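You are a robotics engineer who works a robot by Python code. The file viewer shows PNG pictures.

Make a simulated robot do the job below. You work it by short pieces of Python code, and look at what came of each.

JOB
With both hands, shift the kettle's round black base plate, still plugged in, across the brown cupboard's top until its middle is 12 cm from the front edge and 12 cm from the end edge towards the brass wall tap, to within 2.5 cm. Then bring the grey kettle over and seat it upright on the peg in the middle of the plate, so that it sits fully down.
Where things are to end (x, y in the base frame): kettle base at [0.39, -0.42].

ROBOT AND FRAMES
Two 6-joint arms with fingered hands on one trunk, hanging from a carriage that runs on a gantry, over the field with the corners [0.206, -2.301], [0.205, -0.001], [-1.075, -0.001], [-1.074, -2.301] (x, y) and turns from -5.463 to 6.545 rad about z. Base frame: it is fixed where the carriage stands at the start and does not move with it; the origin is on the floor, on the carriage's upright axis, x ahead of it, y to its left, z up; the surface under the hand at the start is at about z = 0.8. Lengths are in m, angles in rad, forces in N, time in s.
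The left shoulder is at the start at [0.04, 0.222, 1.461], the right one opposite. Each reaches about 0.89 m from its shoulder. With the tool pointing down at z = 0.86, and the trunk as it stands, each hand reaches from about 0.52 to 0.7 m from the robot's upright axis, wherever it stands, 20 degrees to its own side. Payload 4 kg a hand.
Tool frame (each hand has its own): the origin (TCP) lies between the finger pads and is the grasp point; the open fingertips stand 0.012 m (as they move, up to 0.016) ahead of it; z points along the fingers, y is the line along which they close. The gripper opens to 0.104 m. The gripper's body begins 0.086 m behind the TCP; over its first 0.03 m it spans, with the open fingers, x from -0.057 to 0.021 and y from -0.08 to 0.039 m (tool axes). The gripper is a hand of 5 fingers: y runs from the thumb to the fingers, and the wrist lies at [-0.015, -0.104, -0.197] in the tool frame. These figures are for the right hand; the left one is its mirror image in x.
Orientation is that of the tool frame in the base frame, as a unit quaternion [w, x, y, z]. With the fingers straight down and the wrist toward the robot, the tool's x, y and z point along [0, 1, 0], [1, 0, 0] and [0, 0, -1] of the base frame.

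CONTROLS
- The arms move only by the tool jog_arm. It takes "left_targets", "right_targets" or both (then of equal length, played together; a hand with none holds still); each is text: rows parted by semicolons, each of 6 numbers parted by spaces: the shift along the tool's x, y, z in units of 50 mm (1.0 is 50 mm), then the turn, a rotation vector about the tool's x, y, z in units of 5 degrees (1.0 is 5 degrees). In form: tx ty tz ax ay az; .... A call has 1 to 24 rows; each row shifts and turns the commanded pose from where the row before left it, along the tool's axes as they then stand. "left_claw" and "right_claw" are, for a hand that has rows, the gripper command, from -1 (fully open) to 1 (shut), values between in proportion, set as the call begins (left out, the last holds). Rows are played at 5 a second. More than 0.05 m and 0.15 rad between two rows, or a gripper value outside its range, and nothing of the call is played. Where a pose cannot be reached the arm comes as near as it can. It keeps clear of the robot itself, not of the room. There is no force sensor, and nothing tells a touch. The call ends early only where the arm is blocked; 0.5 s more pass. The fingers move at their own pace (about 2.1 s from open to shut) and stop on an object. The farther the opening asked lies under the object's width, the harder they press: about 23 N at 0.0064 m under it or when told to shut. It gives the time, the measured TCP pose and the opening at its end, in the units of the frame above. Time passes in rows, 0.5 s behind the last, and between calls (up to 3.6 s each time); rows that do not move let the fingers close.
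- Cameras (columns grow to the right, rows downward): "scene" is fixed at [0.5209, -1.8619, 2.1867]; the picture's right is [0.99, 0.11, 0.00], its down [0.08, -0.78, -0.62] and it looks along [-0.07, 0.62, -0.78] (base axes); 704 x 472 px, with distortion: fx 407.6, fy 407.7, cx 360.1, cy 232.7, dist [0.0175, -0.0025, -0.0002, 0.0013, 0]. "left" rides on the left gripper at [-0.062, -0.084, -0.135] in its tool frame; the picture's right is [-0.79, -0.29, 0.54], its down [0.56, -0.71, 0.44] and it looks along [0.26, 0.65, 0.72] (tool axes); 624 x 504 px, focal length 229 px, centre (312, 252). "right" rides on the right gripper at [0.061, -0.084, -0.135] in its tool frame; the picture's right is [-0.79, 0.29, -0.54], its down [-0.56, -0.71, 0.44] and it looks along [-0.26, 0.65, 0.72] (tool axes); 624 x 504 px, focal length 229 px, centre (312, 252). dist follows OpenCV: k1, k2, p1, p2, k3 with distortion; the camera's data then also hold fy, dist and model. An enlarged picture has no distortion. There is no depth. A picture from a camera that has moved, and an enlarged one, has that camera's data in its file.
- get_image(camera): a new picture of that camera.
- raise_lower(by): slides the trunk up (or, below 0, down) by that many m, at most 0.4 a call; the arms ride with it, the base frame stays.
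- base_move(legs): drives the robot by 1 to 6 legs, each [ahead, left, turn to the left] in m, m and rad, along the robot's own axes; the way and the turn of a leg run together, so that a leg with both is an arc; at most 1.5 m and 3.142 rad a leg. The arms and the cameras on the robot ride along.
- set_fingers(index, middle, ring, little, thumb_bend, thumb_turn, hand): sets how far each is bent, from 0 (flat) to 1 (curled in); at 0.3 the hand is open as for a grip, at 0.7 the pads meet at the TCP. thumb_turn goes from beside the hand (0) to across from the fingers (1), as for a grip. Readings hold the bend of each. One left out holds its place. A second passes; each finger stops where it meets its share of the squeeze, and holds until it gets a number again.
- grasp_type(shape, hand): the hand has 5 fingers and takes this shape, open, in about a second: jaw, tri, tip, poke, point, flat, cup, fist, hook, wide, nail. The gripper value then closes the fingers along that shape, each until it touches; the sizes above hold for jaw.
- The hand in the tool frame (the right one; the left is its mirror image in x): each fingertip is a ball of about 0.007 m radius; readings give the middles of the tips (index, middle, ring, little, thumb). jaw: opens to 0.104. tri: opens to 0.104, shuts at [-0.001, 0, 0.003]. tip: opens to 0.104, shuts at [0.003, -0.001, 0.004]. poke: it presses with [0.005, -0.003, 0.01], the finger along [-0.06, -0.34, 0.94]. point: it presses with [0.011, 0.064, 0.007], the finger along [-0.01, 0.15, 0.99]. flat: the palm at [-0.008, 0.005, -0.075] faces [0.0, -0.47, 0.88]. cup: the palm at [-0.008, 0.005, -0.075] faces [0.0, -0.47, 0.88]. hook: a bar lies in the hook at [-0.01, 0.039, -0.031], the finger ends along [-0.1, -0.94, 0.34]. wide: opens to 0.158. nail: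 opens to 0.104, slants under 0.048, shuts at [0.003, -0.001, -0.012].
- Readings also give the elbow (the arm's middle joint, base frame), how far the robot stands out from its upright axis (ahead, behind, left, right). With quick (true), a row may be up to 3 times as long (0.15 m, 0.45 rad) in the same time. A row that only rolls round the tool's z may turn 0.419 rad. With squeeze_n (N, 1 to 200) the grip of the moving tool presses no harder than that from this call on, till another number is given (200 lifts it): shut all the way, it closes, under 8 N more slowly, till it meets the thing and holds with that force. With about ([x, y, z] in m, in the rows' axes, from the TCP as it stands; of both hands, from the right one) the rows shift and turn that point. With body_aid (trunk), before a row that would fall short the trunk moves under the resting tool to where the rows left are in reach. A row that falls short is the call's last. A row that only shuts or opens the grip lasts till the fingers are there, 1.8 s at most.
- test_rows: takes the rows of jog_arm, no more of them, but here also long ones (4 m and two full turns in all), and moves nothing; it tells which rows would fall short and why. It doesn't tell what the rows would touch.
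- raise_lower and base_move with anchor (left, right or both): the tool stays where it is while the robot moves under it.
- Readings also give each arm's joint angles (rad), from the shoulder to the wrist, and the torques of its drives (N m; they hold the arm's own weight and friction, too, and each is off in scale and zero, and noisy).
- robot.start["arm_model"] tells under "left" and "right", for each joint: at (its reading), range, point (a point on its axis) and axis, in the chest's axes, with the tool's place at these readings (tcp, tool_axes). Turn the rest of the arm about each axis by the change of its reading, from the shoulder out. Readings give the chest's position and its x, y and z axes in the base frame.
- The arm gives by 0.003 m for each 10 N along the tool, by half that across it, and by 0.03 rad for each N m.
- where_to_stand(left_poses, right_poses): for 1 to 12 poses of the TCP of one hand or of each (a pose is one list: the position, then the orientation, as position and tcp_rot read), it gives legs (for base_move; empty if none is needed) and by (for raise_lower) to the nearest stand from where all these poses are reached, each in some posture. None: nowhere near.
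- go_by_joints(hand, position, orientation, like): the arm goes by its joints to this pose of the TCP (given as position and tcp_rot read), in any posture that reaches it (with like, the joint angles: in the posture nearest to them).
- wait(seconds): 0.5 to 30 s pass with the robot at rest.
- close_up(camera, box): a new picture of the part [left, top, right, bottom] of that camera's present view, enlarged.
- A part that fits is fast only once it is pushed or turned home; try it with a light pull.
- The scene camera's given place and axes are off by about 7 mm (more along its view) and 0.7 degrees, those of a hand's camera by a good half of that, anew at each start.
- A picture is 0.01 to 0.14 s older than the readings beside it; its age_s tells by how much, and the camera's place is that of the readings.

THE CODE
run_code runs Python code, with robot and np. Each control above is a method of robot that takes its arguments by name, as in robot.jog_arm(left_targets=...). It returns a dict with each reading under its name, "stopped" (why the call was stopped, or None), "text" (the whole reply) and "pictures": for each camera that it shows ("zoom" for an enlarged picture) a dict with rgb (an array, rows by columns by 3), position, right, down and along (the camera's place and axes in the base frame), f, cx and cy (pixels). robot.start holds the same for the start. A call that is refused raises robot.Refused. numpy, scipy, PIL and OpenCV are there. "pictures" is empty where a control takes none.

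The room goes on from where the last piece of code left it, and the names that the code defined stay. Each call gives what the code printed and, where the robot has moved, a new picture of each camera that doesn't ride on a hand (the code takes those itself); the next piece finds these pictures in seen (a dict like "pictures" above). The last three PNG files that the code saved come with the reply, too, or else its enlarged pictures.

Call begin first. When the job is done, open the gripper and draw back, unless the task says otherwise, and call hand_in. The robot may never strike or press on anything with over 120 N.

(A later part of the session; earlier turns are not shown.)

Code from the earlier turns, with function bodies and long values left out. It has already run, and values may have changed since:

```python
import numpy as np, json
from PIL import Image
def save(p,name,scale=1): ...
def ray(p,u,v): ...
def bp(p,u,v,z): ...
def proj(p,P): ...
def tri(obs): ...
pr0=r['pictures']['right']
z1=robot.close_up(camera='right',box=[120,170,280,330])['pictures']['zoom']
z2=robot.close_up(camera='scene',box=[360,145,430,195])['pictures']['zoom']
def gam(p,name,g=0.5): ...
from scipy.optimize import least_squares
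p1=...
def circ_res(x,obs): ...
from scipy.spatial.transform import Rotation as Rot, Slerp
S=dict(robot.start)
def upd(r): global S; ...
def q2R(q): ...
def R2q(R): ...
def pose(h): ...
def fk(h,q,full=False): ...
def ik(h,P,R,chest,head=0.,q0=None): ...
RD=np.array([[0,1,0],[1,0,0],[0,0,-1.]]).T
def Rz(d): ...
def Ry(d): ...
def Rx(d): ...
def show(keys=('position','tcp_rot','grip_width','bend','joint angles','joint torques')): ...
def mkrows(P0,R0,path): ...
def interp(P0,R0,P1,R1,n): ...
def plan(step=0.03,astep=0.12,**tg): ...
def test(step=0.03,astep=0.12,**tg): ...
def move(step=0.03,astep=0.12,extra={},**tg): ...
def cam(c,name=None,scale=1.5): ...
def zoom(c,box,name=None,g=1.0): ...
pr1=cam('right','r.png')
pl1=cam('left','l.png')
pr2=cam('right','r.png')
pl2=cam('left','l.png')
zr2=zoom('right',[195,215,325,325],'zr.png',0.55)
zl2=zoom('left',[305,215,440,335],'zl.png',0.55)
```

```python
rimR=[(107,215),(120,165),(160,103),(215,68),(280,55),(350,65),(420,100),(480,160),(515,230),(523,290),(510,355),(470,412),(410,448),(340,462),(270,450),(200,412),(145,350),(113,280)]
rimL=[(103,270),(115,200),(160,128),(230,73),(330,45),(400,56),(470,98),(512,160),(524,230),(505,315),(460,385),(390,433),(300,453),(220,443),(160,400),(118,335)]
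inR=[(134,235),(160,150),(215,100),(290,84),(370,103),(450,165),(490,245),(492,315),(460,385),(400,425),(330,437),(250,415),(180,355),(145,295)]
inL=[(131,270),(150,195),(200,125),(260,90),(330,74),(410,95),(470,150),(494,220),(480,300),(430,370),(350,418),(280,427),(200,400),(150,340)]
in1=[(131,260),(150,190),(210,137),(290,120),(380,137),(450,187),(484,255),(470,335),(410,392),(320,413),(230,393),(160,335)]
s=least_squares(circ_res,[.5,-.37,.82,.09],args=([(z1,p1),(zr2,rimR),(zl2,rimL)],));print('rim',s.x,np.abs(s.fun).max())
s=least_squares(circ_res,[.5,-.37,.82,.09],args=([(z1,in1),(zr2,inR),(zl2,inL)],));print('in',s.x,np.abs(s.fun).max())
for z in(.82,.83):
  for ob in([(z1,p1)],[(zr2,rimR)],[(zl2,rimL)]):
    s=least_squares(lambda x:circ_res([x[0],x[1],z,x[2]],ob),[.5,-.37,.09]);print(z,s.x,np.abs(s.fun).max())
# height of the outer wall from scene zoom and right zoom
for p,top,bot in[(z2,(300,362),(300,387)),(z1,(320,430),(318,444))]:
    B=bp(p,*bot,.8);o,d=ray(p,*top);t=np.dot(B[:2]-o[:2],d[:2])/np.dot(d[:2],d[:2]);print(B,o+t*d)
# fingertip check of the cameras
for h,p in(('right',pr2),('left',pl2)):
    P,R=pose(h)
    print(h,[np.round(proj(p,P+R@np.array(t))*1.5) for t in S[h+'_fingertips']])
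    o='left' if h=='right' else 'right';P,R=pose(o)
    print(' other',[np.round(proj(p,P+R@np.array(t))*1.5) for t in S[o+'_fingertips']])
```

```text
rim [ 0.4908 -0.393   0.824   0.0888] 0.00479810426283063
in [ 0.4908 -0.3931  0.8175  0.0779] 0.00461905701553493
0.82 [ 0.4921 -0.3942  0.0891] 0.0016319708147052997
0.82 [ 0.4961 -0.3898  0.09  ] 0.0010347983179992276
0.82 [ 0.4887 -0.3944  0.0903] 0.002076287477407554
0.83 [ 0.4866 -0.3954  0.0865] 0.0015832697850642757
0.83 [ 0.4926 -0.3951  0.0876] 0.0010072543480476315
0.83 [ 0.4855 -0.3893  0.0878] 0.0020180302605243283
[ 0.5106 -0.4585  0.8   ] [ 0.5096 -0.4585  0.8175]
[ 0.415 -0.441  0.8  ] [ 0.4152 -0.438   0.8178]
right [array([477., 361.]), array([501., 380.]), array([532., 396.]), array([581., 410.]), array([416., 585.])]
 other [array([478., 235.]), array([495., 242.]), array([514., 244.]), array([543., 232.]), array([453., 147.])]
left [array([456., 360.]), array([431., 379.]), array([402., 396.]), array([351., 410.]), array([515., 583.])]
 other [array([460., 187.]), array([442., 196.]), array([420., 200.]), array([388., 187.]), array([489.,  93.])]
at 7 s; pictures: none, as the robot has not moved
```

```python
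def Rtilt(h,yaw,tilt):
    s=1 if h=='right' else -1
    return Rz(s*yaw)@Ry(-tilt)@RD
print(Rtilt('right',80,20))
for cz in(1.36,1.42,1.46):
  for yaw in(70,80,90):
    out=[]
    for cx,cy in((.491,-.393),(.385,-.423)):
      for h,s in(('right',1),('left',-1)):
        Pp=np.array([cx,cy,.82])+Rz(s*yaw)@np.array([-.083,0,0])
        q,e,mg=ik(h,Pp,Rtilt(h,yaw,20),[-.019,-.398,cz]);out.append((float(round(e,3)),float(round(mg,2))))
    print(cz,yaw,out,np.round(q,2))
upd(robot.grasp_type(shape='tri',hand='left'));upd(robot.grasp_type(shape='tri',hand='right'))
Z='0 0 0 0 0 0'
for c in(0.1,0.55,0.3):
    upd(robot.jog_arm(left_targets=Z,right_targets=Z,left_claw=c,right_claw=c))
    print(c,S['right_grip_width'],S['right_fingertips'],S['right_bend']);print(c,S['left_grip_width'],S['left_fingertips'])
```

```text
[[-0.9848  0.1632  0.0594]
 [ 0.1736  0.9254  0.3368]
 [ 0.      0.342  -0.9397]]
1.36 70 [(0.0, 0.34), (0.0, 0.36), (0.0, 0.42), (0.0, 0.25)] [-0.15 -0.16  0.    1.82  0.8  -1.37 -1.31]
1.36 80 [(0.0, 0.37), (0.0, 0.39), (0.0, 0.45), (0.0, 0.29)] [-0.03 -0.11  0.    1.71  0.87 -1.5  -1.39]
1.36 90 [(0.0, 0.38), (0.0, 0.39), (0.0, 0.38), (0.0, 0.31)] [ 0.1  -0.09  0.    1.57  0.91 -1.62 -1.49]
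1.42 70 [(0.0, 0.35), (0.0, 0.37), (0.0, 0.42), (0.0, 0.28)] [-0.11 -0.12  0.    1.6   0.87 -1.24 -1.45]
1.42 80 [(0.0, 0.38), (0.0, 0.4), (0.0, 0.44), (0.0, 0.32)] [ 0.01 -0.09  0.    1.48  0.91 -1.37 -1.54]
1.42 90 [(0.0, 0.38), (0.0, 0.4), (0.0, 0.44), (0.0, 0.33)] [ 0.15 -0.07  0.    1.32  0.92 -1.5  -1.65]
1.46 70 [(0.0, 0.36), (0.0, 0.38), (0.0, 0.42), (0.0, 0.3)] [-0.06 -0.1   0.    1.42  0.93 -1.15 -1.56]
1.46 80 [(0.0, 0.39), (0.0, 0.4), (0.0, 0.44), (0.0, 0.33)] [ 0.06 -0.07  0.    1.28  0.96 -1.29 -1.66]
1.46 90 [(0.017, 0.31), (0.017, 0.31), (0.0, 0.44), (0.0, 0.34)] [ 0.21 -0.06  0.    1.09  0.95 -1.4  -1.78]
0.1 0.0461 [[0.008, 0.0294, 0.0039], [-0.0101, 0.0294, 0.0038], [-0.0258, -0.0074, -0.0557], [-0.0425, -0.0102, -0.0623], [0.0002, -0.0309, 0.0034]] [0.52, 0.52, 0.95, 0.96, 0.52, 1.0]
0.1 0.0462 [[-0.0081, 0.0295, 0.0038], [0.0104, 0.0295, 0.0039], [0.0257, -0.008, -0.0551], [0.0423, -0.0099, -0.0615], [-0.0003, -0.0309, 0.0033]]
0.55 0.0219 [[0.0068, 0.0152, 0.0026], [-0.0091, 0.0163, 0.0034], [-0.0258, -0.0071, -0.0573], [-0.0416, -0.0097, -0.0627], [-0.0001, -0.0148, 0.0012]] [0.65, 0.63, 0.96, 0.97, 0.62, 1.0]
0.55 0.0263 [[-0.0064, 0.0184, 0.0043], [0.0102, 0.019, 0.0031], [0.0255, -0.0081, -0.0557], [0.0411, -0.0105, -0.0611], [0.0004, -0.0206, 0.002]]
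0.3 0.0332 [[0.0077, 0.0253, 0.0037], [-0.0092, 0.0245, 0.0047], [-0.0254, -0.0073, -0.0545], [-0.042, -0.0103, -0.0615], [0.0002, -0.0257, 0.0024]] [0.56, 0.56, 0.95, 0.96, 0.57, 1.0]
0.3 0.0349 [[-0.0074, 0.0251, 0.0035], [0.0098, 0.0244, 0.0037], [0.0255, -0.0081, -0.0557], [0.0411, -0.0105, -0.0611], [0.0004, -0.0256, 0.003]]
at 13 s; pictures: scene
```

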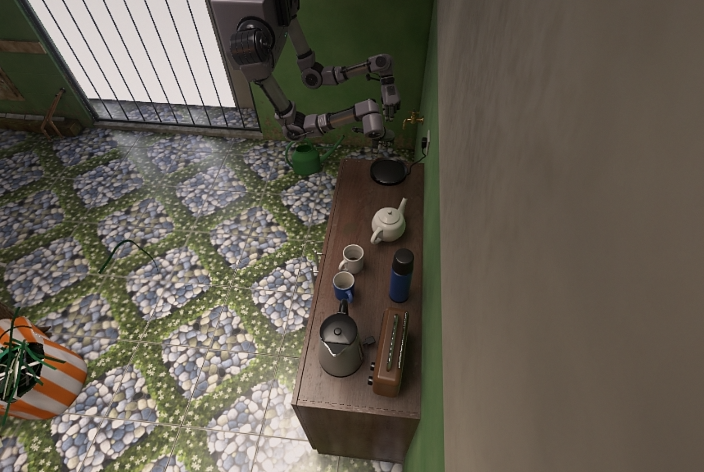

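```python
upd(robot.raise_lower(by=-0.09))
C=np.array([.491,-.393,0])
def gp(h,C,r,z,yaw=80):
    s=1 if h=='right' else -1
    return np.array([C[0],C[1],z])+Rz(s*yaw)@np.array([-r,0,0])
RL=Rtilt('left',80,20);RR=Rtilt('right',80,20)
move(step=.02,astep=.06,left=(gp('left',C,.088,.90),RL),right=(gp('right',C,.088,.90),RR))
move(step=.01,left=(gp('left',C,.088,.86),RL),right=(gp('right',C,.088,.86),RR))
show()
pr3=cam('right','r.png');pl3=cam('left','l.png')
zs=zoom('scene',[340,120,440,210],'s.png',.7)
```

```text
left [ 0.476  -0.3033  0.9012] err [0.0003 0.003  0.0012] [-0.   0.1 -0.2]
right [ 0.4763 -0.4788  0.8988] err [ 0.0006  0.0009 -0.0012] [ 0.1 -0.2 -0.3]
left [ 0.4767 -0.3088  0.8611] err [ 0.001  -0.0025  0.0011] [-0.1  0.2  0.3]
right [ 0.477  -0.4813  0.8618] err [ 0.0013 -0.0016  0.0018] [ 0.1 -0.3  0.3]
left position=[0.4767, -0.3088, 0.8611] tcp_rot=[0.174, 0.981, 0.089, 0.014] grip_width=0.0349 bend=[0.56, 0.56, 0.95, 0.96, 0.57, 1.0] joint angles=[0.328, -0.009, 0.0, 1.168, 0.991, -1.384, -1.534] joint torques=[14.55, -1.17, 0.02, 7.31, 0.56, -0.03, 0.14]
right position=[0.477, -0.4813, 0.8618] tcp_rot=[0.017, 0.083, 0.981, 0.174] grip_width=0.0333 bend=[0.56, 0.56, 0.95, 0.96, 0.57, 1.0] joint angles=[0.319, -0.012, 0.0, 1.183, 0.986, -1.379, -1.532] joint torques=[12.95, -0.6, 0.01, 6.38, 0.34, -0.04, 0.01]
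base [-0.0173, -0.3993, 0.01] chest [-0.0185, -0.3983, 1.4316] t 18.5
at 18 s; pictures: scene, r.png, l.png, s.png
```

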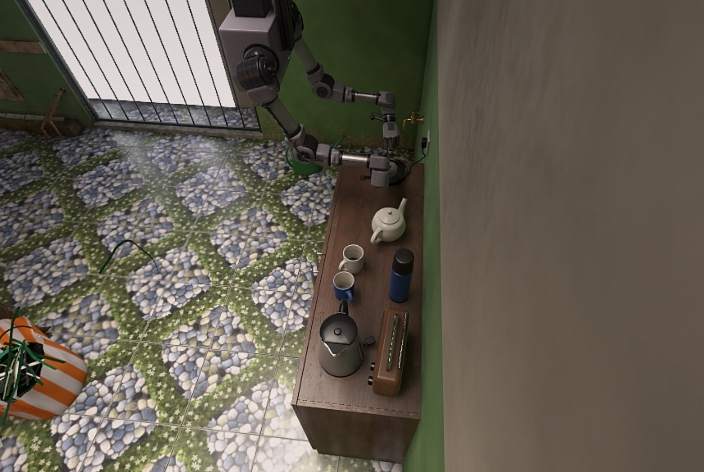

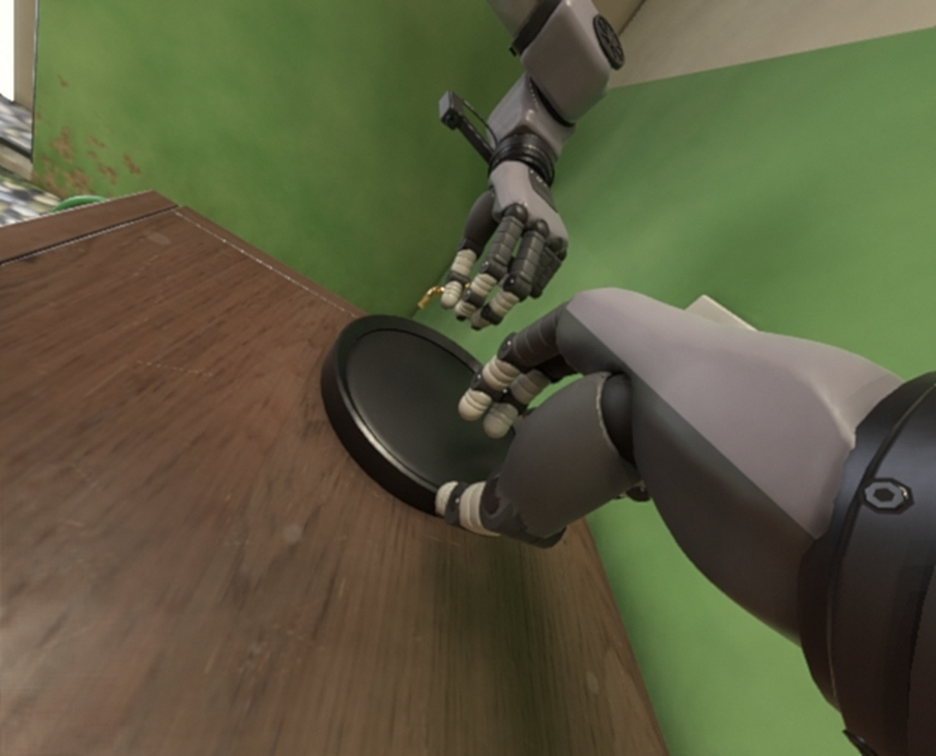

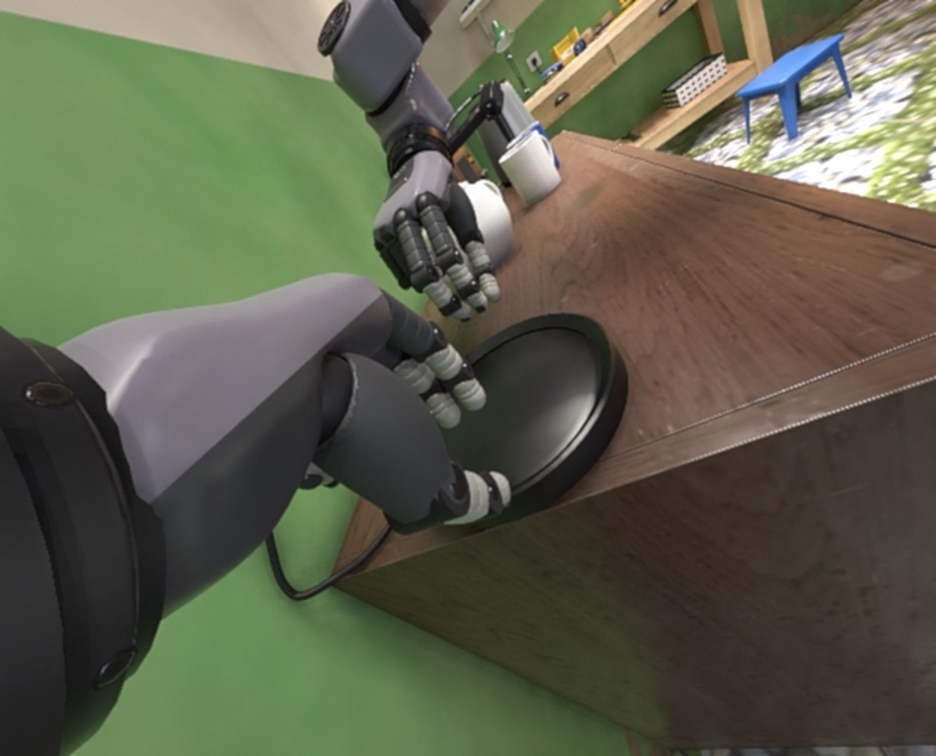

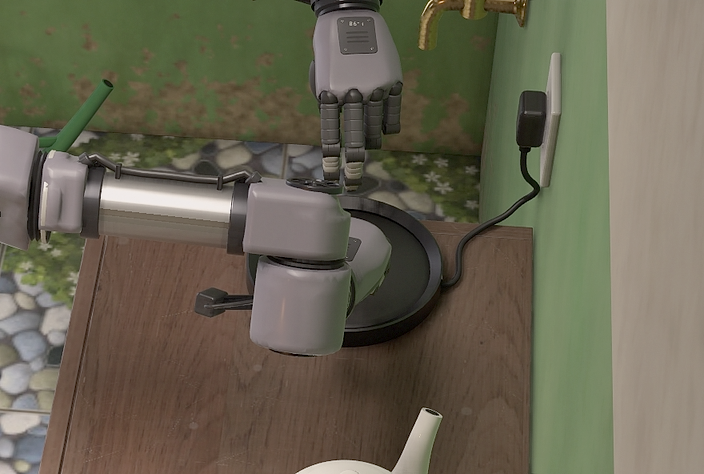

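```python
from PIL import ImageDraw
def overlay(p,name,circles=[],pts=[],g=.6,sc=1.5):
    im=Image.fromarray((255*(p['rgb']/255.)**g).astype(np.uint8)).resize((int(p['rgb'].shape[1]*sc),int(p['rgb'].shape[0]*sc)),Image.LANCZOS);d=ImageDraw.Draw(im)
    for (cx,cy,z,r,col) in circles:
        for a in np.linspace(0,2*np.pi,73):
            u,v=(proj(p,[cx+r*np.cos(a),cy+r*np.sin(a),z])+.5)*sc;d.ellipse([u-1,v-1,u+1,v+1],fill=col)
    for P in pts:
        u,v=(proj(p,P)+.5)*sc;d.ellipse([u-3,v-3,u+3,v+3],outline='red')
    im.save(name)
def tips(h):
    P,R=pose(h);return [P+R@np.array(t) for t in S[h+'_fingertips']]
zr3=zoom('right',[195,170,385,360]);zl3=zoom('left',[250,170,440,360])
cir=lambda x,y:[(x,y,.82,.0885,'yellow'),(x,y,.80,.0885,'cyan'),(x,y,.812,.078,'magenta')]
overlay(zr3,'r.png',cir(.491,-.393),tips('left')+tips('right'));overlay(zl3,'l.png',cir(.491,-.393),tips('left')+tips('right'))
print('front corner',tri([(pr2,194/1.5,290/1.5),(pr3,155/1.5,190/1.5)]),tri([(pr2,212/1.5,293/1.5),(pr3,180/1.5,207/1.5)]))
print('back corner',tri([(pl1,737/1.5,270/1.5),(pl3,331/1.5,583/1.5)]))
```

```text
front corner (array([ 0.255 , -0.3104,  0.8007]), [array([ 1., -0.]), array([-1.8, -0.5])]) (array([ 0.2686, -0.3031,  0.7953]), [array([ 0.4, -0. ]), array([-0.7, -0.2])])
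back corner (array([ 0.6695, -0.3086,  0.7909]), [array([ 2.1, -1.6]), array([-0.4,  3.8])])
at 18 s; pictures: r.png, l.png
```

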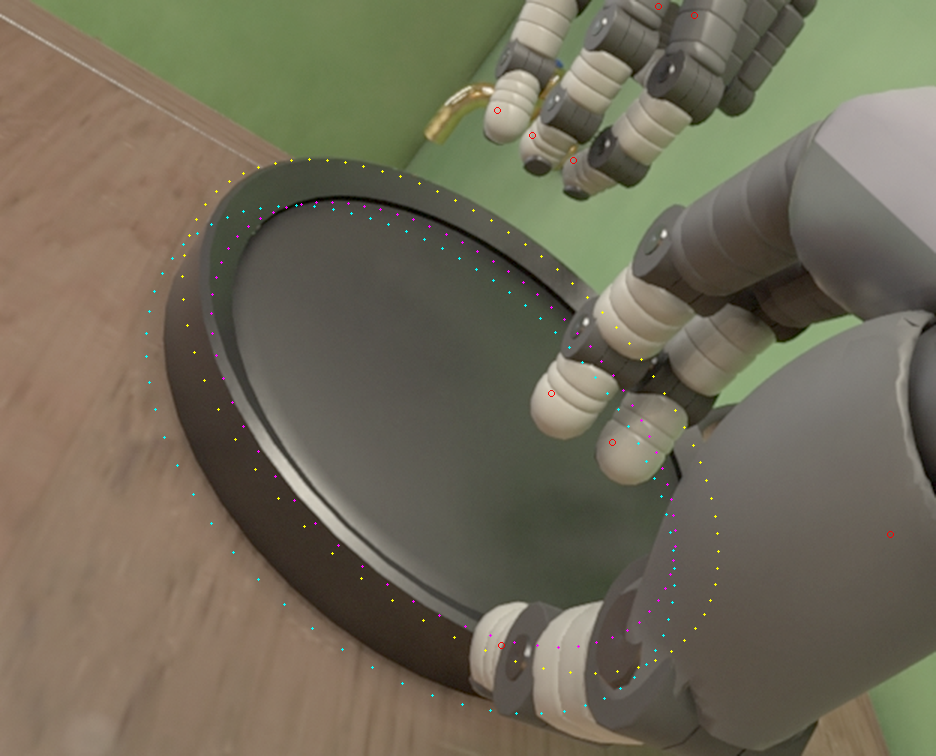

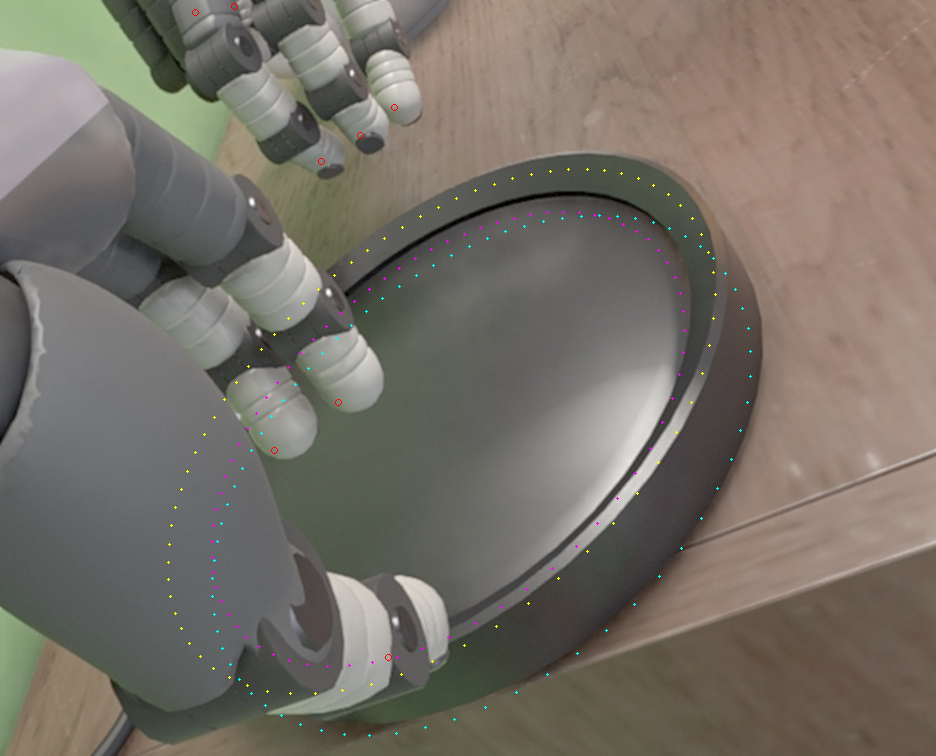

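```python
def corr(p,x):
    R=np.array([p['right'],p['down'],p['along']]).T
    R2=R@Rot.from_rotvec(x[3:6]).as_matrix()
    q=dict(p);q['position']=np.array(p['position'])+R@x[:3];q['right'],q['down'],q['along']=R2.T
    return q
f15=lambda L:[(u/1.5-.5,v/1.5-.5) for u,v in L]
rimR3=f15([(200,270),(213,210),(250,173),(310,159),(380,168),(450,195),(520,237),(580,290),(205,335),(225,395),(262,460),(320,527),(390,582),(460,620)])
inR3=f15([(250,228),(290,203),(345,197),(420,212),(490,245),(560,300),(233,290),(245,365),(290,455),(350,520)])
botR3=f15([(165,345),(175,410),(200,470),(245,540),(310,605),(380,652),(460,690)])
rimL3=f15([(340,265),(400,218),(470,180),(540,157),(600,152),(660,168),(705,205),(724,260),(723,330),(697,410),(650,483),(590,545),(520,597),(460,628)])
inL3=f15([(350,293),(420,238),(490,205),(560,192),(620,200),(670,235),(690,300),(680,370),(640,450),(580,517)])
botL3=f15([(762,340),(752,410),(722,485),(675,555),(610,620),(540,665),(470,700)])
TL=tips('left');TR=tips('right')
ftR=[(TR[0],(565,404)),(TR[1],(630,452)),(TL[4],(507,120)),(TL[0],(541,152)),(TL[1],(583,178))]
ftL=[(TL[0],(351,380)),(TL[1],(284,427)),(TR[4],(401,103)),(TR[0],(368,133)),(TR[1],(325,160))]
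def ba(x):
    cr,cl=x[:6],x[6:12];cx,cy,zt,R,zi,Ri,zb=x[12:19]
    res=list(np.r_[cr[:3]/.004,cr[3:]/.006,cl[:3]/.004,cl[3:]/.006])
    nz=x[19:].reshape(-1,3);res+=list(nz.ravel()/.0015)
    for i,(p,c,rim,inn,bot) in enumerate([(z1,cr,p1,in1,[]),(zr2,cr,rimR,inR,[]),(zl2,cl,rimL,inL,[]),(zr3,cr,rimR3,inR3,botR3),(zl3,cl,rimL3,inL3,botL3)]):
        q=corr(p,c);q['position']=q['position']+nz[i]
        res+=list(circ_res([cx,cy,zt,R],[(q,rim)])/.002)+list(circ_res([cx,cy,zi,Ri],[(q,inn)])/.002)
        if bot:res+=list(circ_res([cx,cy,zb,R],[(q,bot)])/.002)
    for p,c,ft in((zr3,cr,ftR),(zl3,cl,ftL)):
        q=corr(p,c)
        for k,(P,uv) in enumerate(ft):res+=list((proj(q,P)-f15([uv])[0])/(3 if k<2 else 6))
    return np.array(res)
s=least_squares(ba,np.r_[np.zeros(12),.491,-.393,.82,.0885,.812,.078,.8,np.zeros(15)])
print(s.x[:6],s.x[6:12],s.x[12:19],s.x[19:],np.sqrt(np.mean(s.fun**2)),s.fun[-20:])
print(np.sqrt(np.diag(np.linalg.inv(s.jac.T@s.jac)))[12:19])
CAL={'right':s.x[:6].copy(),'left':s.x[6:12].copy()}
cR=lambda p:corr(p,CAL['right']);cL=lambda p:corr(p,CAL['left'])
print('front corner',tri([(cR(pr2),194/1.5,290/1.5),(cR(pr3),155/1.5,190/1.5),(cL(pl2),880/1.5,439/1.5)]))
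print('seam',tri([(cR(pr2),212/1.5,293/1.5),(cR(pr3),180/1.5,207/1.5),(cL(pl2),852/1.5,444/1.5)]))
print('back corner',tri([(cR(pr2),496/1.5,387/1.5),(cR(pr0),324/1.5,255/1.5),(cR(pr1),27/1.5,68/1.5),(cL(pl1),737/1.5,270/1.5),(cL(pl3),331/1.5,583/1.5)]))
```

```text
[-0.0029 -0.002  -0.0039  0.003  -0.0011 -0.0008] [-0.002   0.004  -0.0036  0.0001 -0.0004  0.0016] [ 0.49   -0.3893  0.8215  0.0897  0.8161  0.0786  0.8024] [-0.0005 -0.0003  0.0001 -0.0004  0.     -0.0009 -0.     -0.0005 -0.0006
  0.0007 -0.0003  0.0015  0.0003  0.0011 -0.0001] 0.4357799547939912 [ 0.2876  0.0464 -0.9352  0.0259  0.0905  0.2071  0.269  -0.4963  0.0574
 -0.6511 -0.4699  0.2759  0.2996  0.4316 -0.1592 -0.427  -0.1268 -0.9362
  0.2815 -0.975 ]
[0.0011 0.0011 0.0014 0.0006 0.0015 0.0006 0.0018]
front corner (array([ 0.2461, -0.3041,  0.7967]), [array([ 0.5, -1. ]), array([-1.1,  0.8]), array([-0.6, -0.5])])
seam (array([ 0.2621, -0.3025,  0.7963]), [array([0.1, 0.3]), array([-0.4, -0.6]), array([-0.2,  0.3])])
back corner (array([ 0.6635, -0.3018,  0.7973]), [array([-1. ,  0.4]), array([-0.4, -0.6]), array([0.1, 0.1]), array([ 0.7, -1.7]), array([-0.5,  1.9])])
at 18 s; pictures: none, as the robot has not moved
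```

```python
C=np.array([.490,-.3893,0]);YW=72
RL=Rtilt('left',YW,28);RR=Rtilt('right',YW,28)
move(step=.01,astep=.04,left=(gp('left',C,.090,.85,YW),RL),right=(gp('right',C,.090,.85,YW),RR),extra=dict(left_claw=.42,right_claw=.42))
move(step=.005,left=(gp('left',C,.090,.832,YW),RL),right=(gp('right',C,.090,.832,YW),RR))
show()
def rep():
    for h in('left','right'):
        T=tips(h);print(h,[(round(float(np.hypot(*(T[i]-C)[:2])),4),round(float(T[i][2]),4)) for i in(0,1,4)],S[h+'_grip_width'])
rep()
def look(C):
    global zr4,zl4
    zr4=cR(zoom('right',[195,170,405,380]));zl4=cL(zoom('left',[230,170,440,380]))
    cc=[(C[0],C[1],.8215,.0897,'yellow'),(C[0],C[1],.802,.0897,'cyan')]
    overlay(zr4,'r.png',cc);overlay(zl4,'l.png',cc)
look(C)
zs=zoom('scene',[330,130,440,240],'s.png',.7)
```

```text
left [ 0.461  -0.3037  0.8476] err [-0.0012  0.     -0.0024] [-0.1 -0.4 -0.1]
right [ 0.4582 -0.4741  0.8495] err [-0.004   0.0008 -0.0005] [ 0.3  0.2 -0.1]
left [ 0.463  -0.3022  0.8332] err [0.0008 0.0015 0.0012] [-0.   0.2 -0.3]
right [ 0.4639 -0.4748  0.833 ] err [0.0017 0.0001 0.001 ] [-0.3  0.2 -0.1]
left position=[0.463, -0.3022, 0.8332] tcp_rot=[0.239, 0.959, 0.15, 0.036] grip_width=0.0292 bend=[0.59, 0.58, 0.95, 0.96, 0.59, 1.0] joint angles=[0.258, 0.054, 0.0, 1.107, 1.229, -1.236, -1.641] joint torques=[12.93, 0.26, 0.05, 7.05, 0.57, -0.16, 0.16]
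right position=[0.4639, -0.4748, 0.833] tcp_rot=[0.037, 0.153, 0.959, 0.236] grip_width=0.0307 bend=[0.59, 0.58, 0.95, 0.96, 0.58, 1.0] joint angles=[0.246, 0.023, 0.0, 1.126, 1.19, -1.206, -1.621] joint torques=[12.08, 0.75, 0.38, 6.2, 0.48, -0.13, 0.01]
base [-0.0173, -0.3993, 0.01] chest [-0.0185, -0.3983, 1.4316] t 21.3
left [(0.07, 0.8403), (0.0703, 0.8399), (0.1096, 0.8192)] 0.0292
right [(0.0683, 0.8394), (0.0669, 0.8401), (0.1085, 0.8191)] 0.0307
at 21 s; pictures: scene, r.png, l.png, s.png
```

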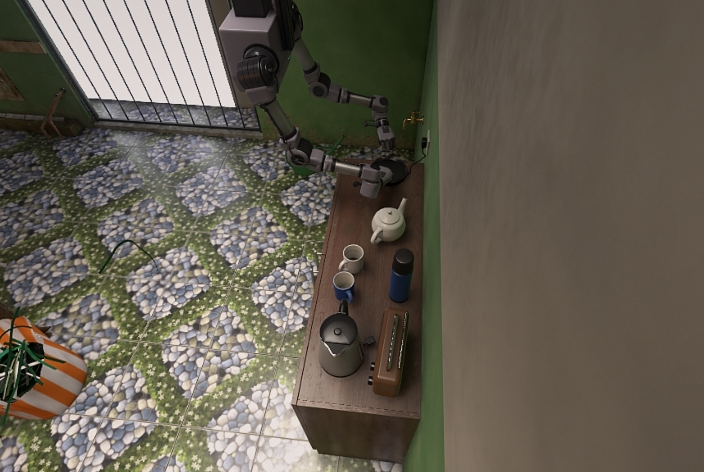

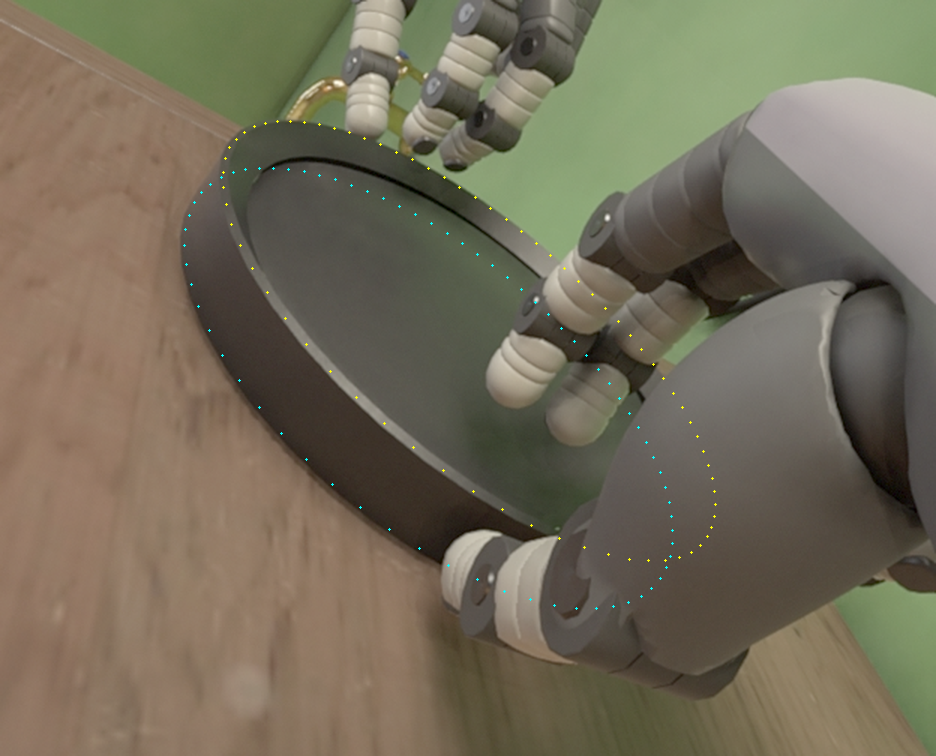

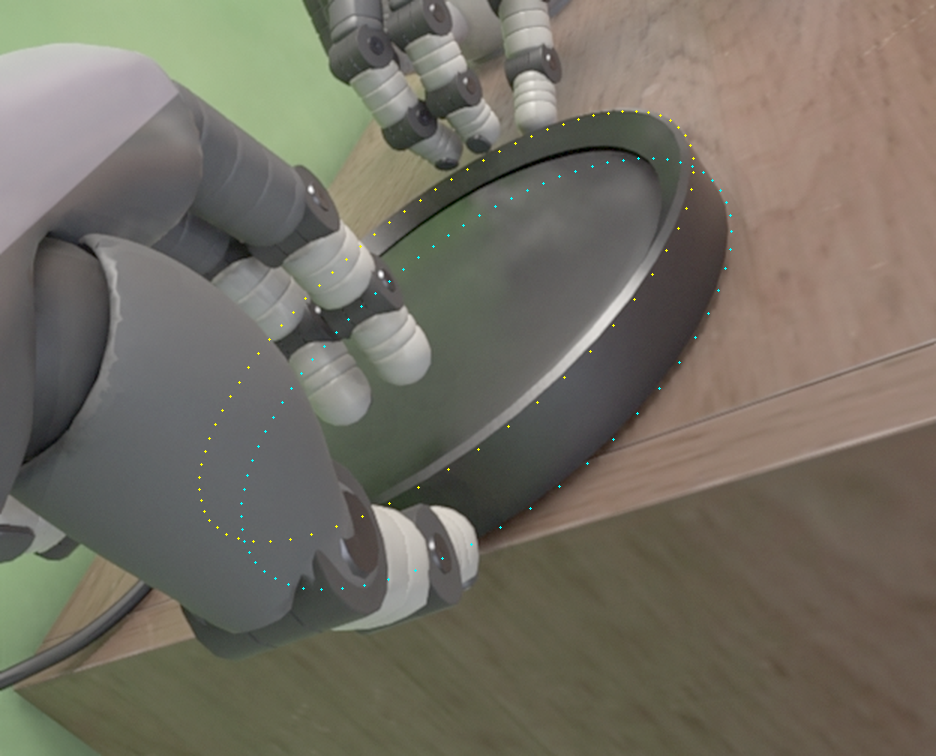

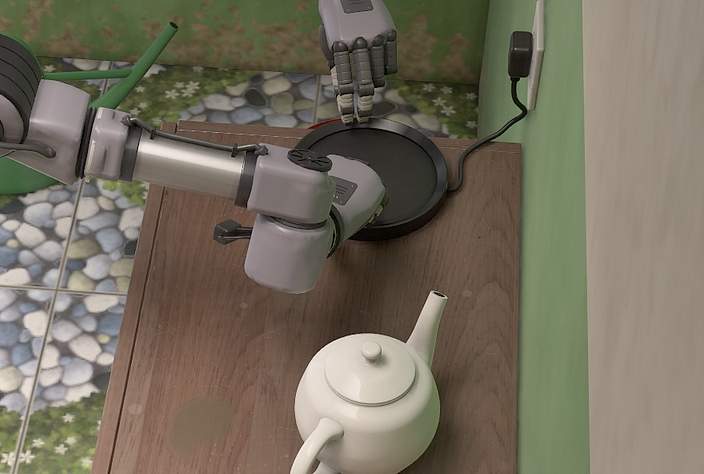

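```python
move(step=.003,left=(gp('left',C,.089,.8235,YW),RL),right=(gp('right',C,.089,.8235,YW),RR))
rep()
r=upd(robot.jog_arm(left_targets=';'.join([Z]*10),right_targets=';'.join([Z]*10),left_claw=1,right_claw=1,squeeze_n=8))
show();rep();look(C)
```

```text
left [ 0.4623 -0.3055  0.8232] err [-0.0002 -0.0008 -0.0003] [-0.1  0.3  0.3]
right [ 0.4638 -0.4735  0.8227] err [ 0.0013  0.0004 -0.0008] [ 0.3  0.1 -0.2]
left [(0.0672, 0.8303), (0.0673, 0.8299), (0.1067, 0.8092)] 0.0292
right [(0.0672, 0.8293), (0.0658, 0.83), (0.1072, 0.8086)] 0.0307
left position=[0.4627, -0.3051, 0.8237] tcp_rot=[0.239, 0.958, 0.154, 0.036] grip_width=0.0011 bend=[0.71, 0.68, 1.0, 1.0, 0.69, 1.0] joint angles=[0.271, 0.047, 0.0, 1.056, 1.237, -1.213, -1.676] joint torques=[13.85, 0.29, 0.03, 7.14, 0.76, -0.13, 0.15]
right position=[0.4642, -0.4733, 0.8227] tcp_rot=[0.037, 0.154, 0.958, 0.241] grip_width=0.0007 bend=[0.7, 0.71, 1.0, 1.0, 0.68, 1.0] joint angles=[0.267, 0.026, 0.0, 1.061, 1.218, -1.194, -1.667] joint torques=[10.2, 1.07, 0.07, 5.4, 0.17, -0.18, -0.08]
base [-0.0173, -0.3993, 0.01] chest [-0.0184, -0.3983, 1.4316] t 26.3
left [(0.085, 0.8223), (0.0792, 0.8236), (0.0947, 0.8169)] 0.0011
right [(0.0797, 0.8228), (0.0839, 0.8211), (0.0956, 0.8148)] 0.0007
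at 26 s; pictures: scene, r.png, l.png
```

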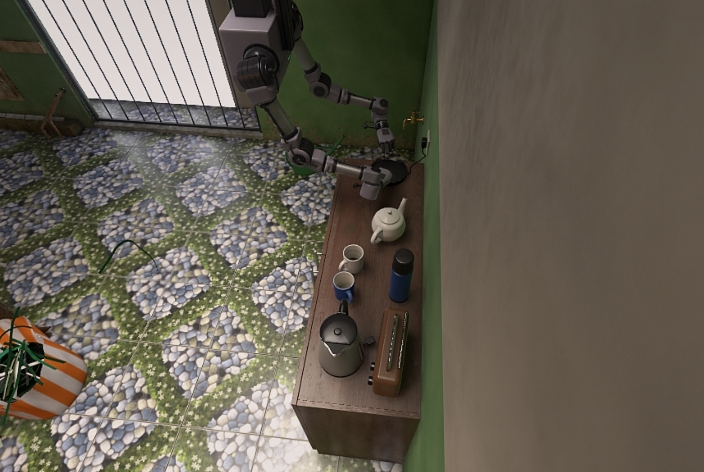

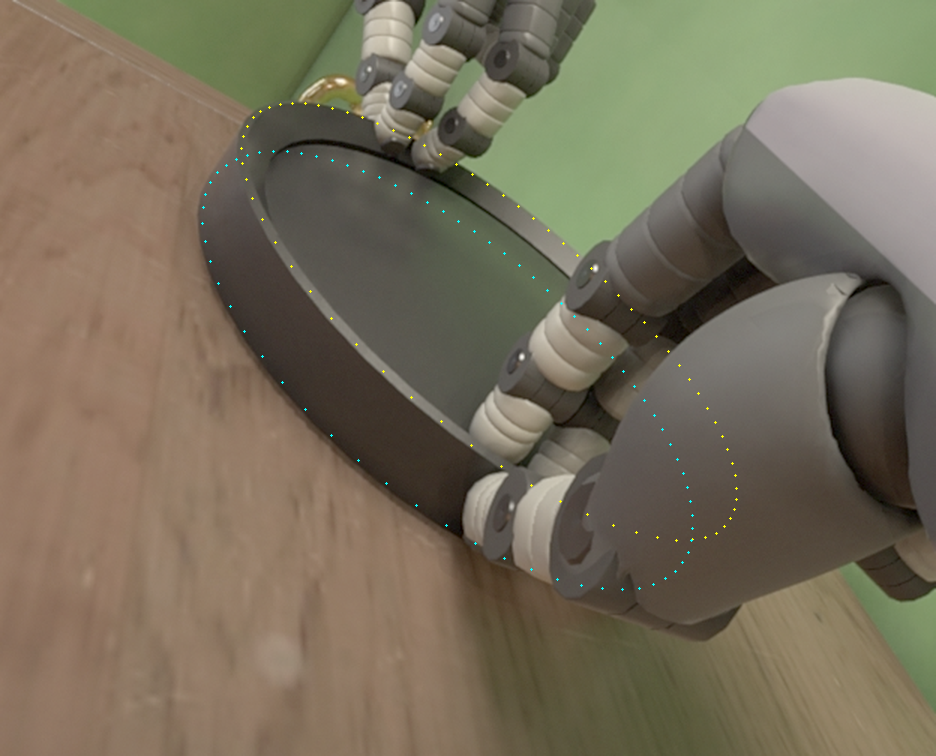

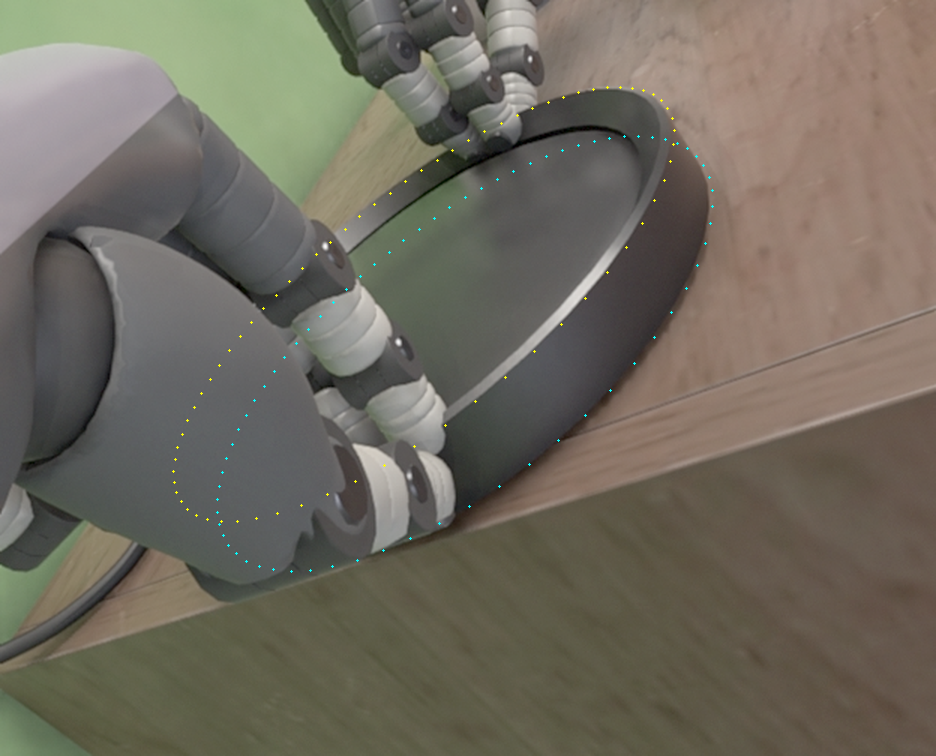

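```python
def shift(dl,dr=None,n=6,**extra):
    dr=dl if dr is None else dr
    kw={}
    for h,d in(('left',dl),('right',dr)):
        if d is False: continue
        P,R=pose(h);v=R.T@np.array(d,float)/n/.05
        kw[h+'_targets']='; '.join(['%.4f %.4f %.4f 0 0 0'%tuple(v)]*n)
    r=upd(robot.jog_arm(**kw,**extra))
    return r
shift([0,-.001,-.003],[0,.001,-.002],n=3)
show(('position','grip_width','bend','joint torques'));rep()
D=np.array([.380-.490,-.421+.3893,0]);U=D/np.linalg.norm(D)
shift(U*.015,n=8)
C=C+U*.015
show(('position','grip_width','bend','joint torques'));rep();look(C)
```

```text
left position=[0.4611, -0.3071, 0.8229] grip_width=0.0017 bend=[0.72, 0.69, 1.0, 1.0, 0.68, 1.0] joint torques=[12.05, -0.92, 0.13, 5.69, 0.58, -0.01, 0.1]
right position=[0.4653, -0.4742, 0.8224] grip_width=0.0003 bend=[0.7, 0.71, 1.0, 1.0, 0.68, 1.0] joint torques=[8.85, -0.99, 0.14, 4.17, -0.12, -0.05, -0.05]
base [-0.0173, -0.3993, 0.01] chest [-0.0182, -0.3984, 1.4317] t 27.3
left [(0.0841, 0.8217), (0.0778, 0.8236), (0.0934, 0.8161)] 0.0017
right [(0.0801, 0.8225), (0.0846, 0.8208), (0.0962, 0.8145)] 0.0003
left position=[0.45, -0.3094, 0.8209] grip_width=0.0018 bend=[0.72, 0.68, 1.0, 1.0, 0.68, 1.0] joint torques=[8.8, -1.13, 0.11, 4.99, 0.23, -0.64, 0.23]
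right position=[0.4522, -0.4769, 0.8243] grip_width=0.0004 bend=[0.69, 0.71, 1.0, 1.0, 0.68, 1.0] joint torques=[8.35, 0.18, 0.41, 4.32, 0.24, -0.78, 0.05]
base [-0.0173, -0.3993, 0.01] chest [-0.0178, -0.3989, 1.4314] t 29.3
left [(0.0846, 0.8196), (0.079, 0.8217), (0.0953, 0.8146)] 0.0018
right [(0.0783, 0.8244), (0.0829, 0.8227), (0.0944, 0.8164)] 0.0004
at 29 s; pictures: scene, r.png, l.png
```

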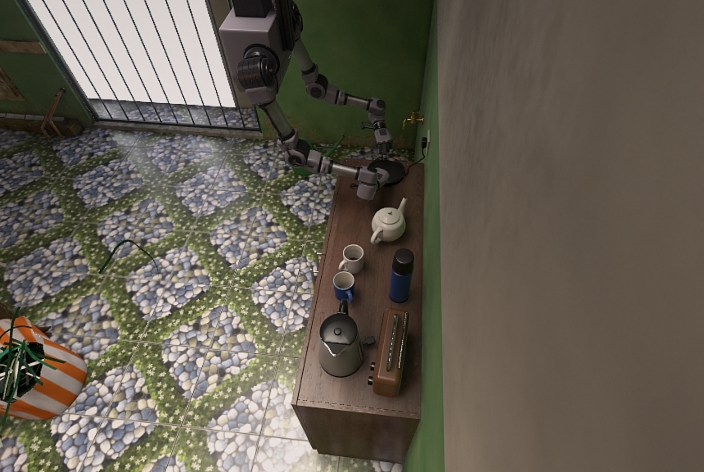

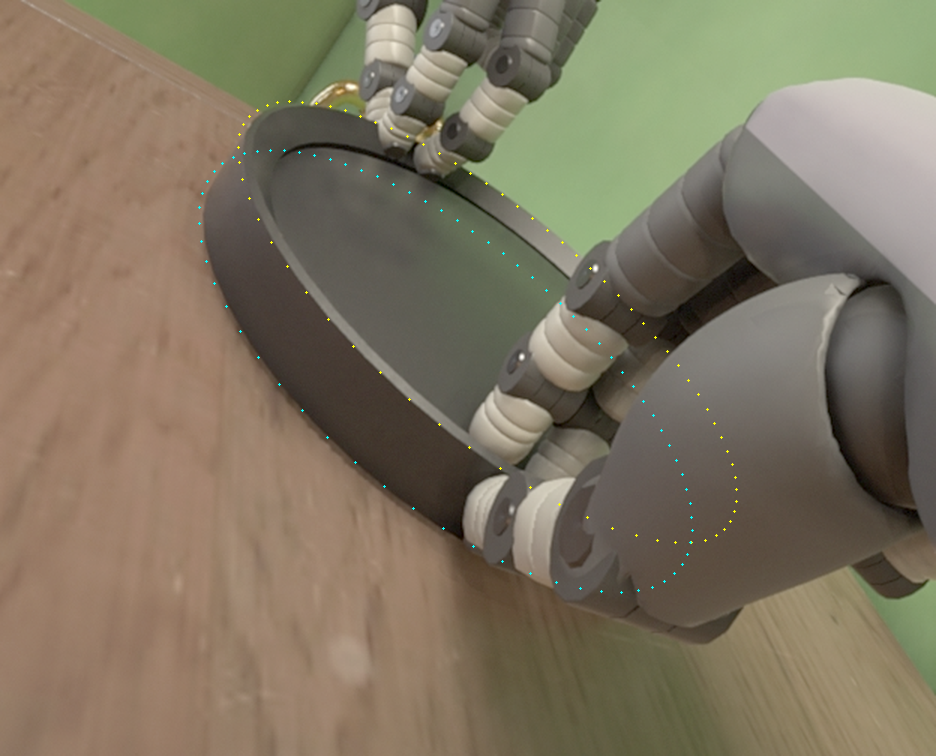

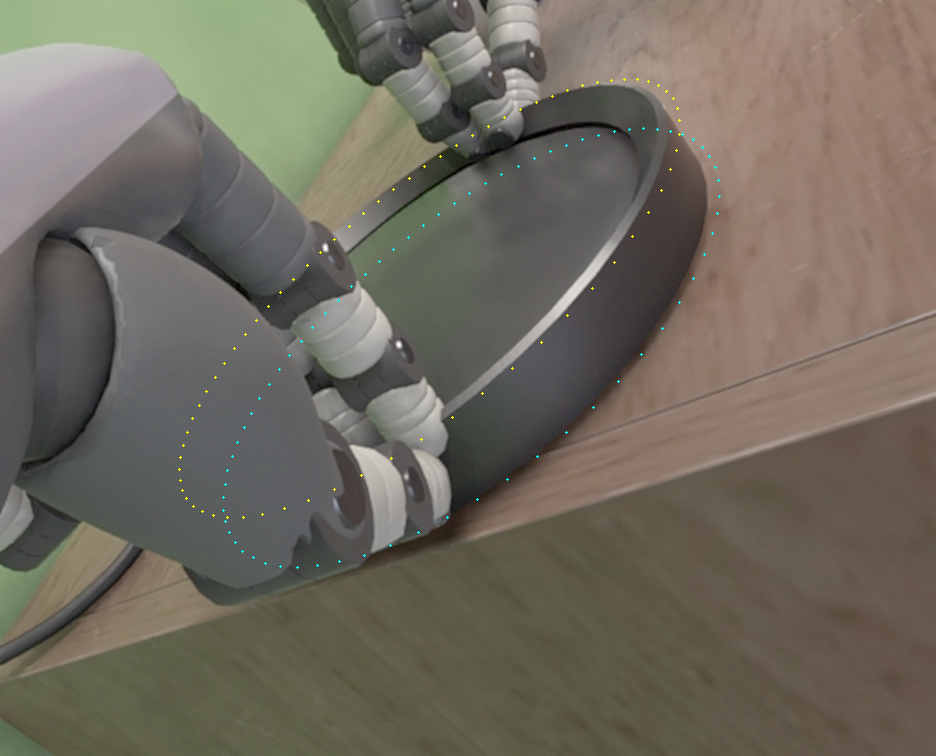

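```python
shift(U*.05,n=20)
C=C+U*.05
show(('position','grip_width','bend','joint torques'));rep();look(C)
zs=zoom('scene',[330,120,450,220],'s.png',.7)
```

```text
left position=[0.4016, -0.3239, 0.823] grip_width=0.0 bend=[0.71, 0.7, 1.0, 1.0, 0.71, 1.0] joint torques=[7.02, 1.19, 0.01, 5.41, -0.23, -0.31, 0.14]
right position=[0.4026, -0.4903, 0.823] grip_width=0.0009 bend=[0.68, 0.7, 0.99, 1.0, 0.68, 1.0] joint torques=[6.12, 3.39, -0.14, 4.29, -0.3, -0.36, -0.03]
base [-0.0173, -0.3993, 0.01] chest [-0.018, -0.3989, 1.4314] t 33.7
left [(0.0812, 0.8219), (0.0814, 0.8232), (0.0917, 0.8192)] 0.0
right [(0.0775, 0.823), (0.0827, 0.8214), (0.0934, 0.8164)] 0.0009
at 34 s; pictures: scene, r.png, l.png, s.png
```

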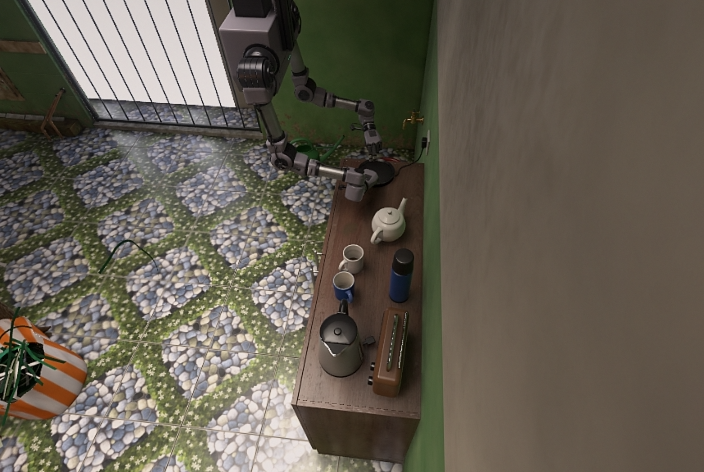

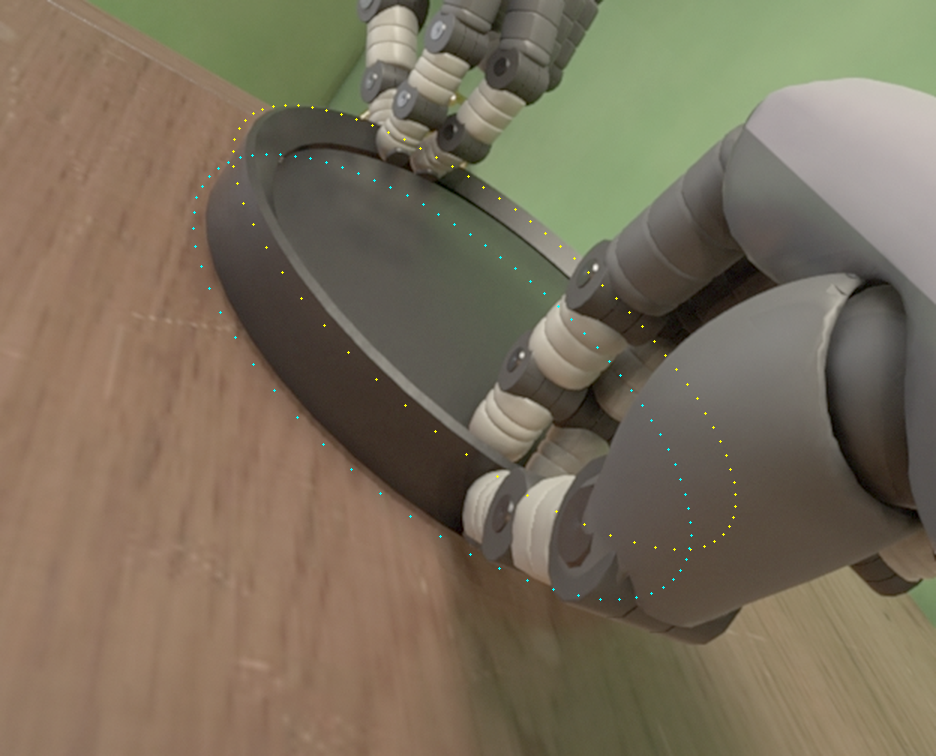

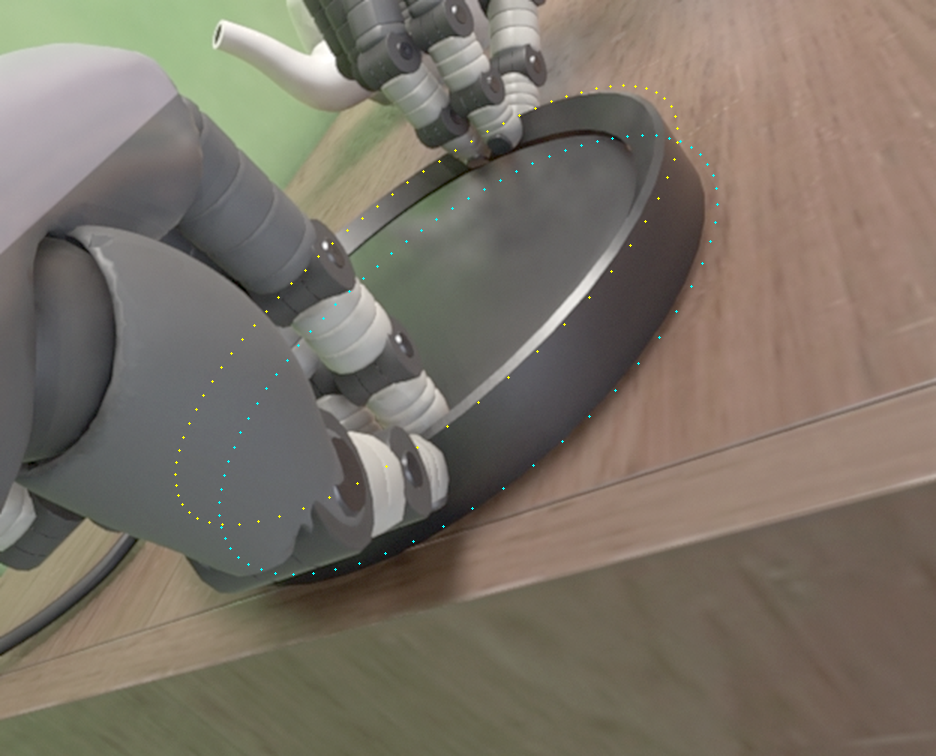

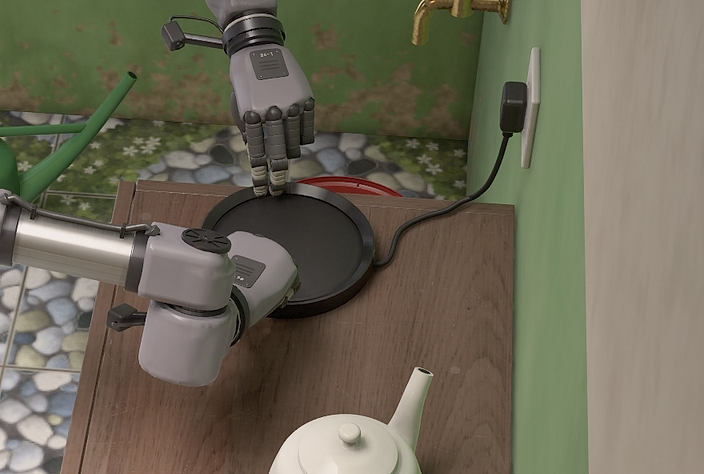

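```python
shift([0,0,-.0015],[0,0,-.0005],n=2)
show(('position','joint torques'))
shift(U*.03,n=12)
C=C+U*.03
show(('position','grip_width','joint torques'))
zs=zoom('scene',[330,120,450,220],'s.png',.7);look(C)
```

```text
left position=[0.4017, -0.3241, 0.8228] joint torques=[6.95, 1.98, 0.11, 3.97, -1.02, 0.1, -0.08]
right position=[0.4024, -0.4904, 0.8229] joint torques=[6.37, 3.03, -0.33, 4.4, -0.32, -0.42, -0.08]
base [-0.0173, -0.3993, 0.01] chest [-0.018, -0.3988, 1.4315] t 34.3
left position=[0.3752, -0.332, 0.8224] grip_width=0.0 joint torques=[3.57, 0.56, 0.0, 4.24, -0.92, -0.46, 0.09]
right position=[0.3738, -0.498, 0.8231] grip_width=0.0003 joint torques=[5.83, 4.05, 0.22, 4.66, -0.24, -0.36, -0.06]
base [-0.0173, -0.3993, 0.01] chest [-0.0178, -0.3987, 1.4314] t 37.0
at 37 s; pictures: scene, s.png, r.png, l.png
```

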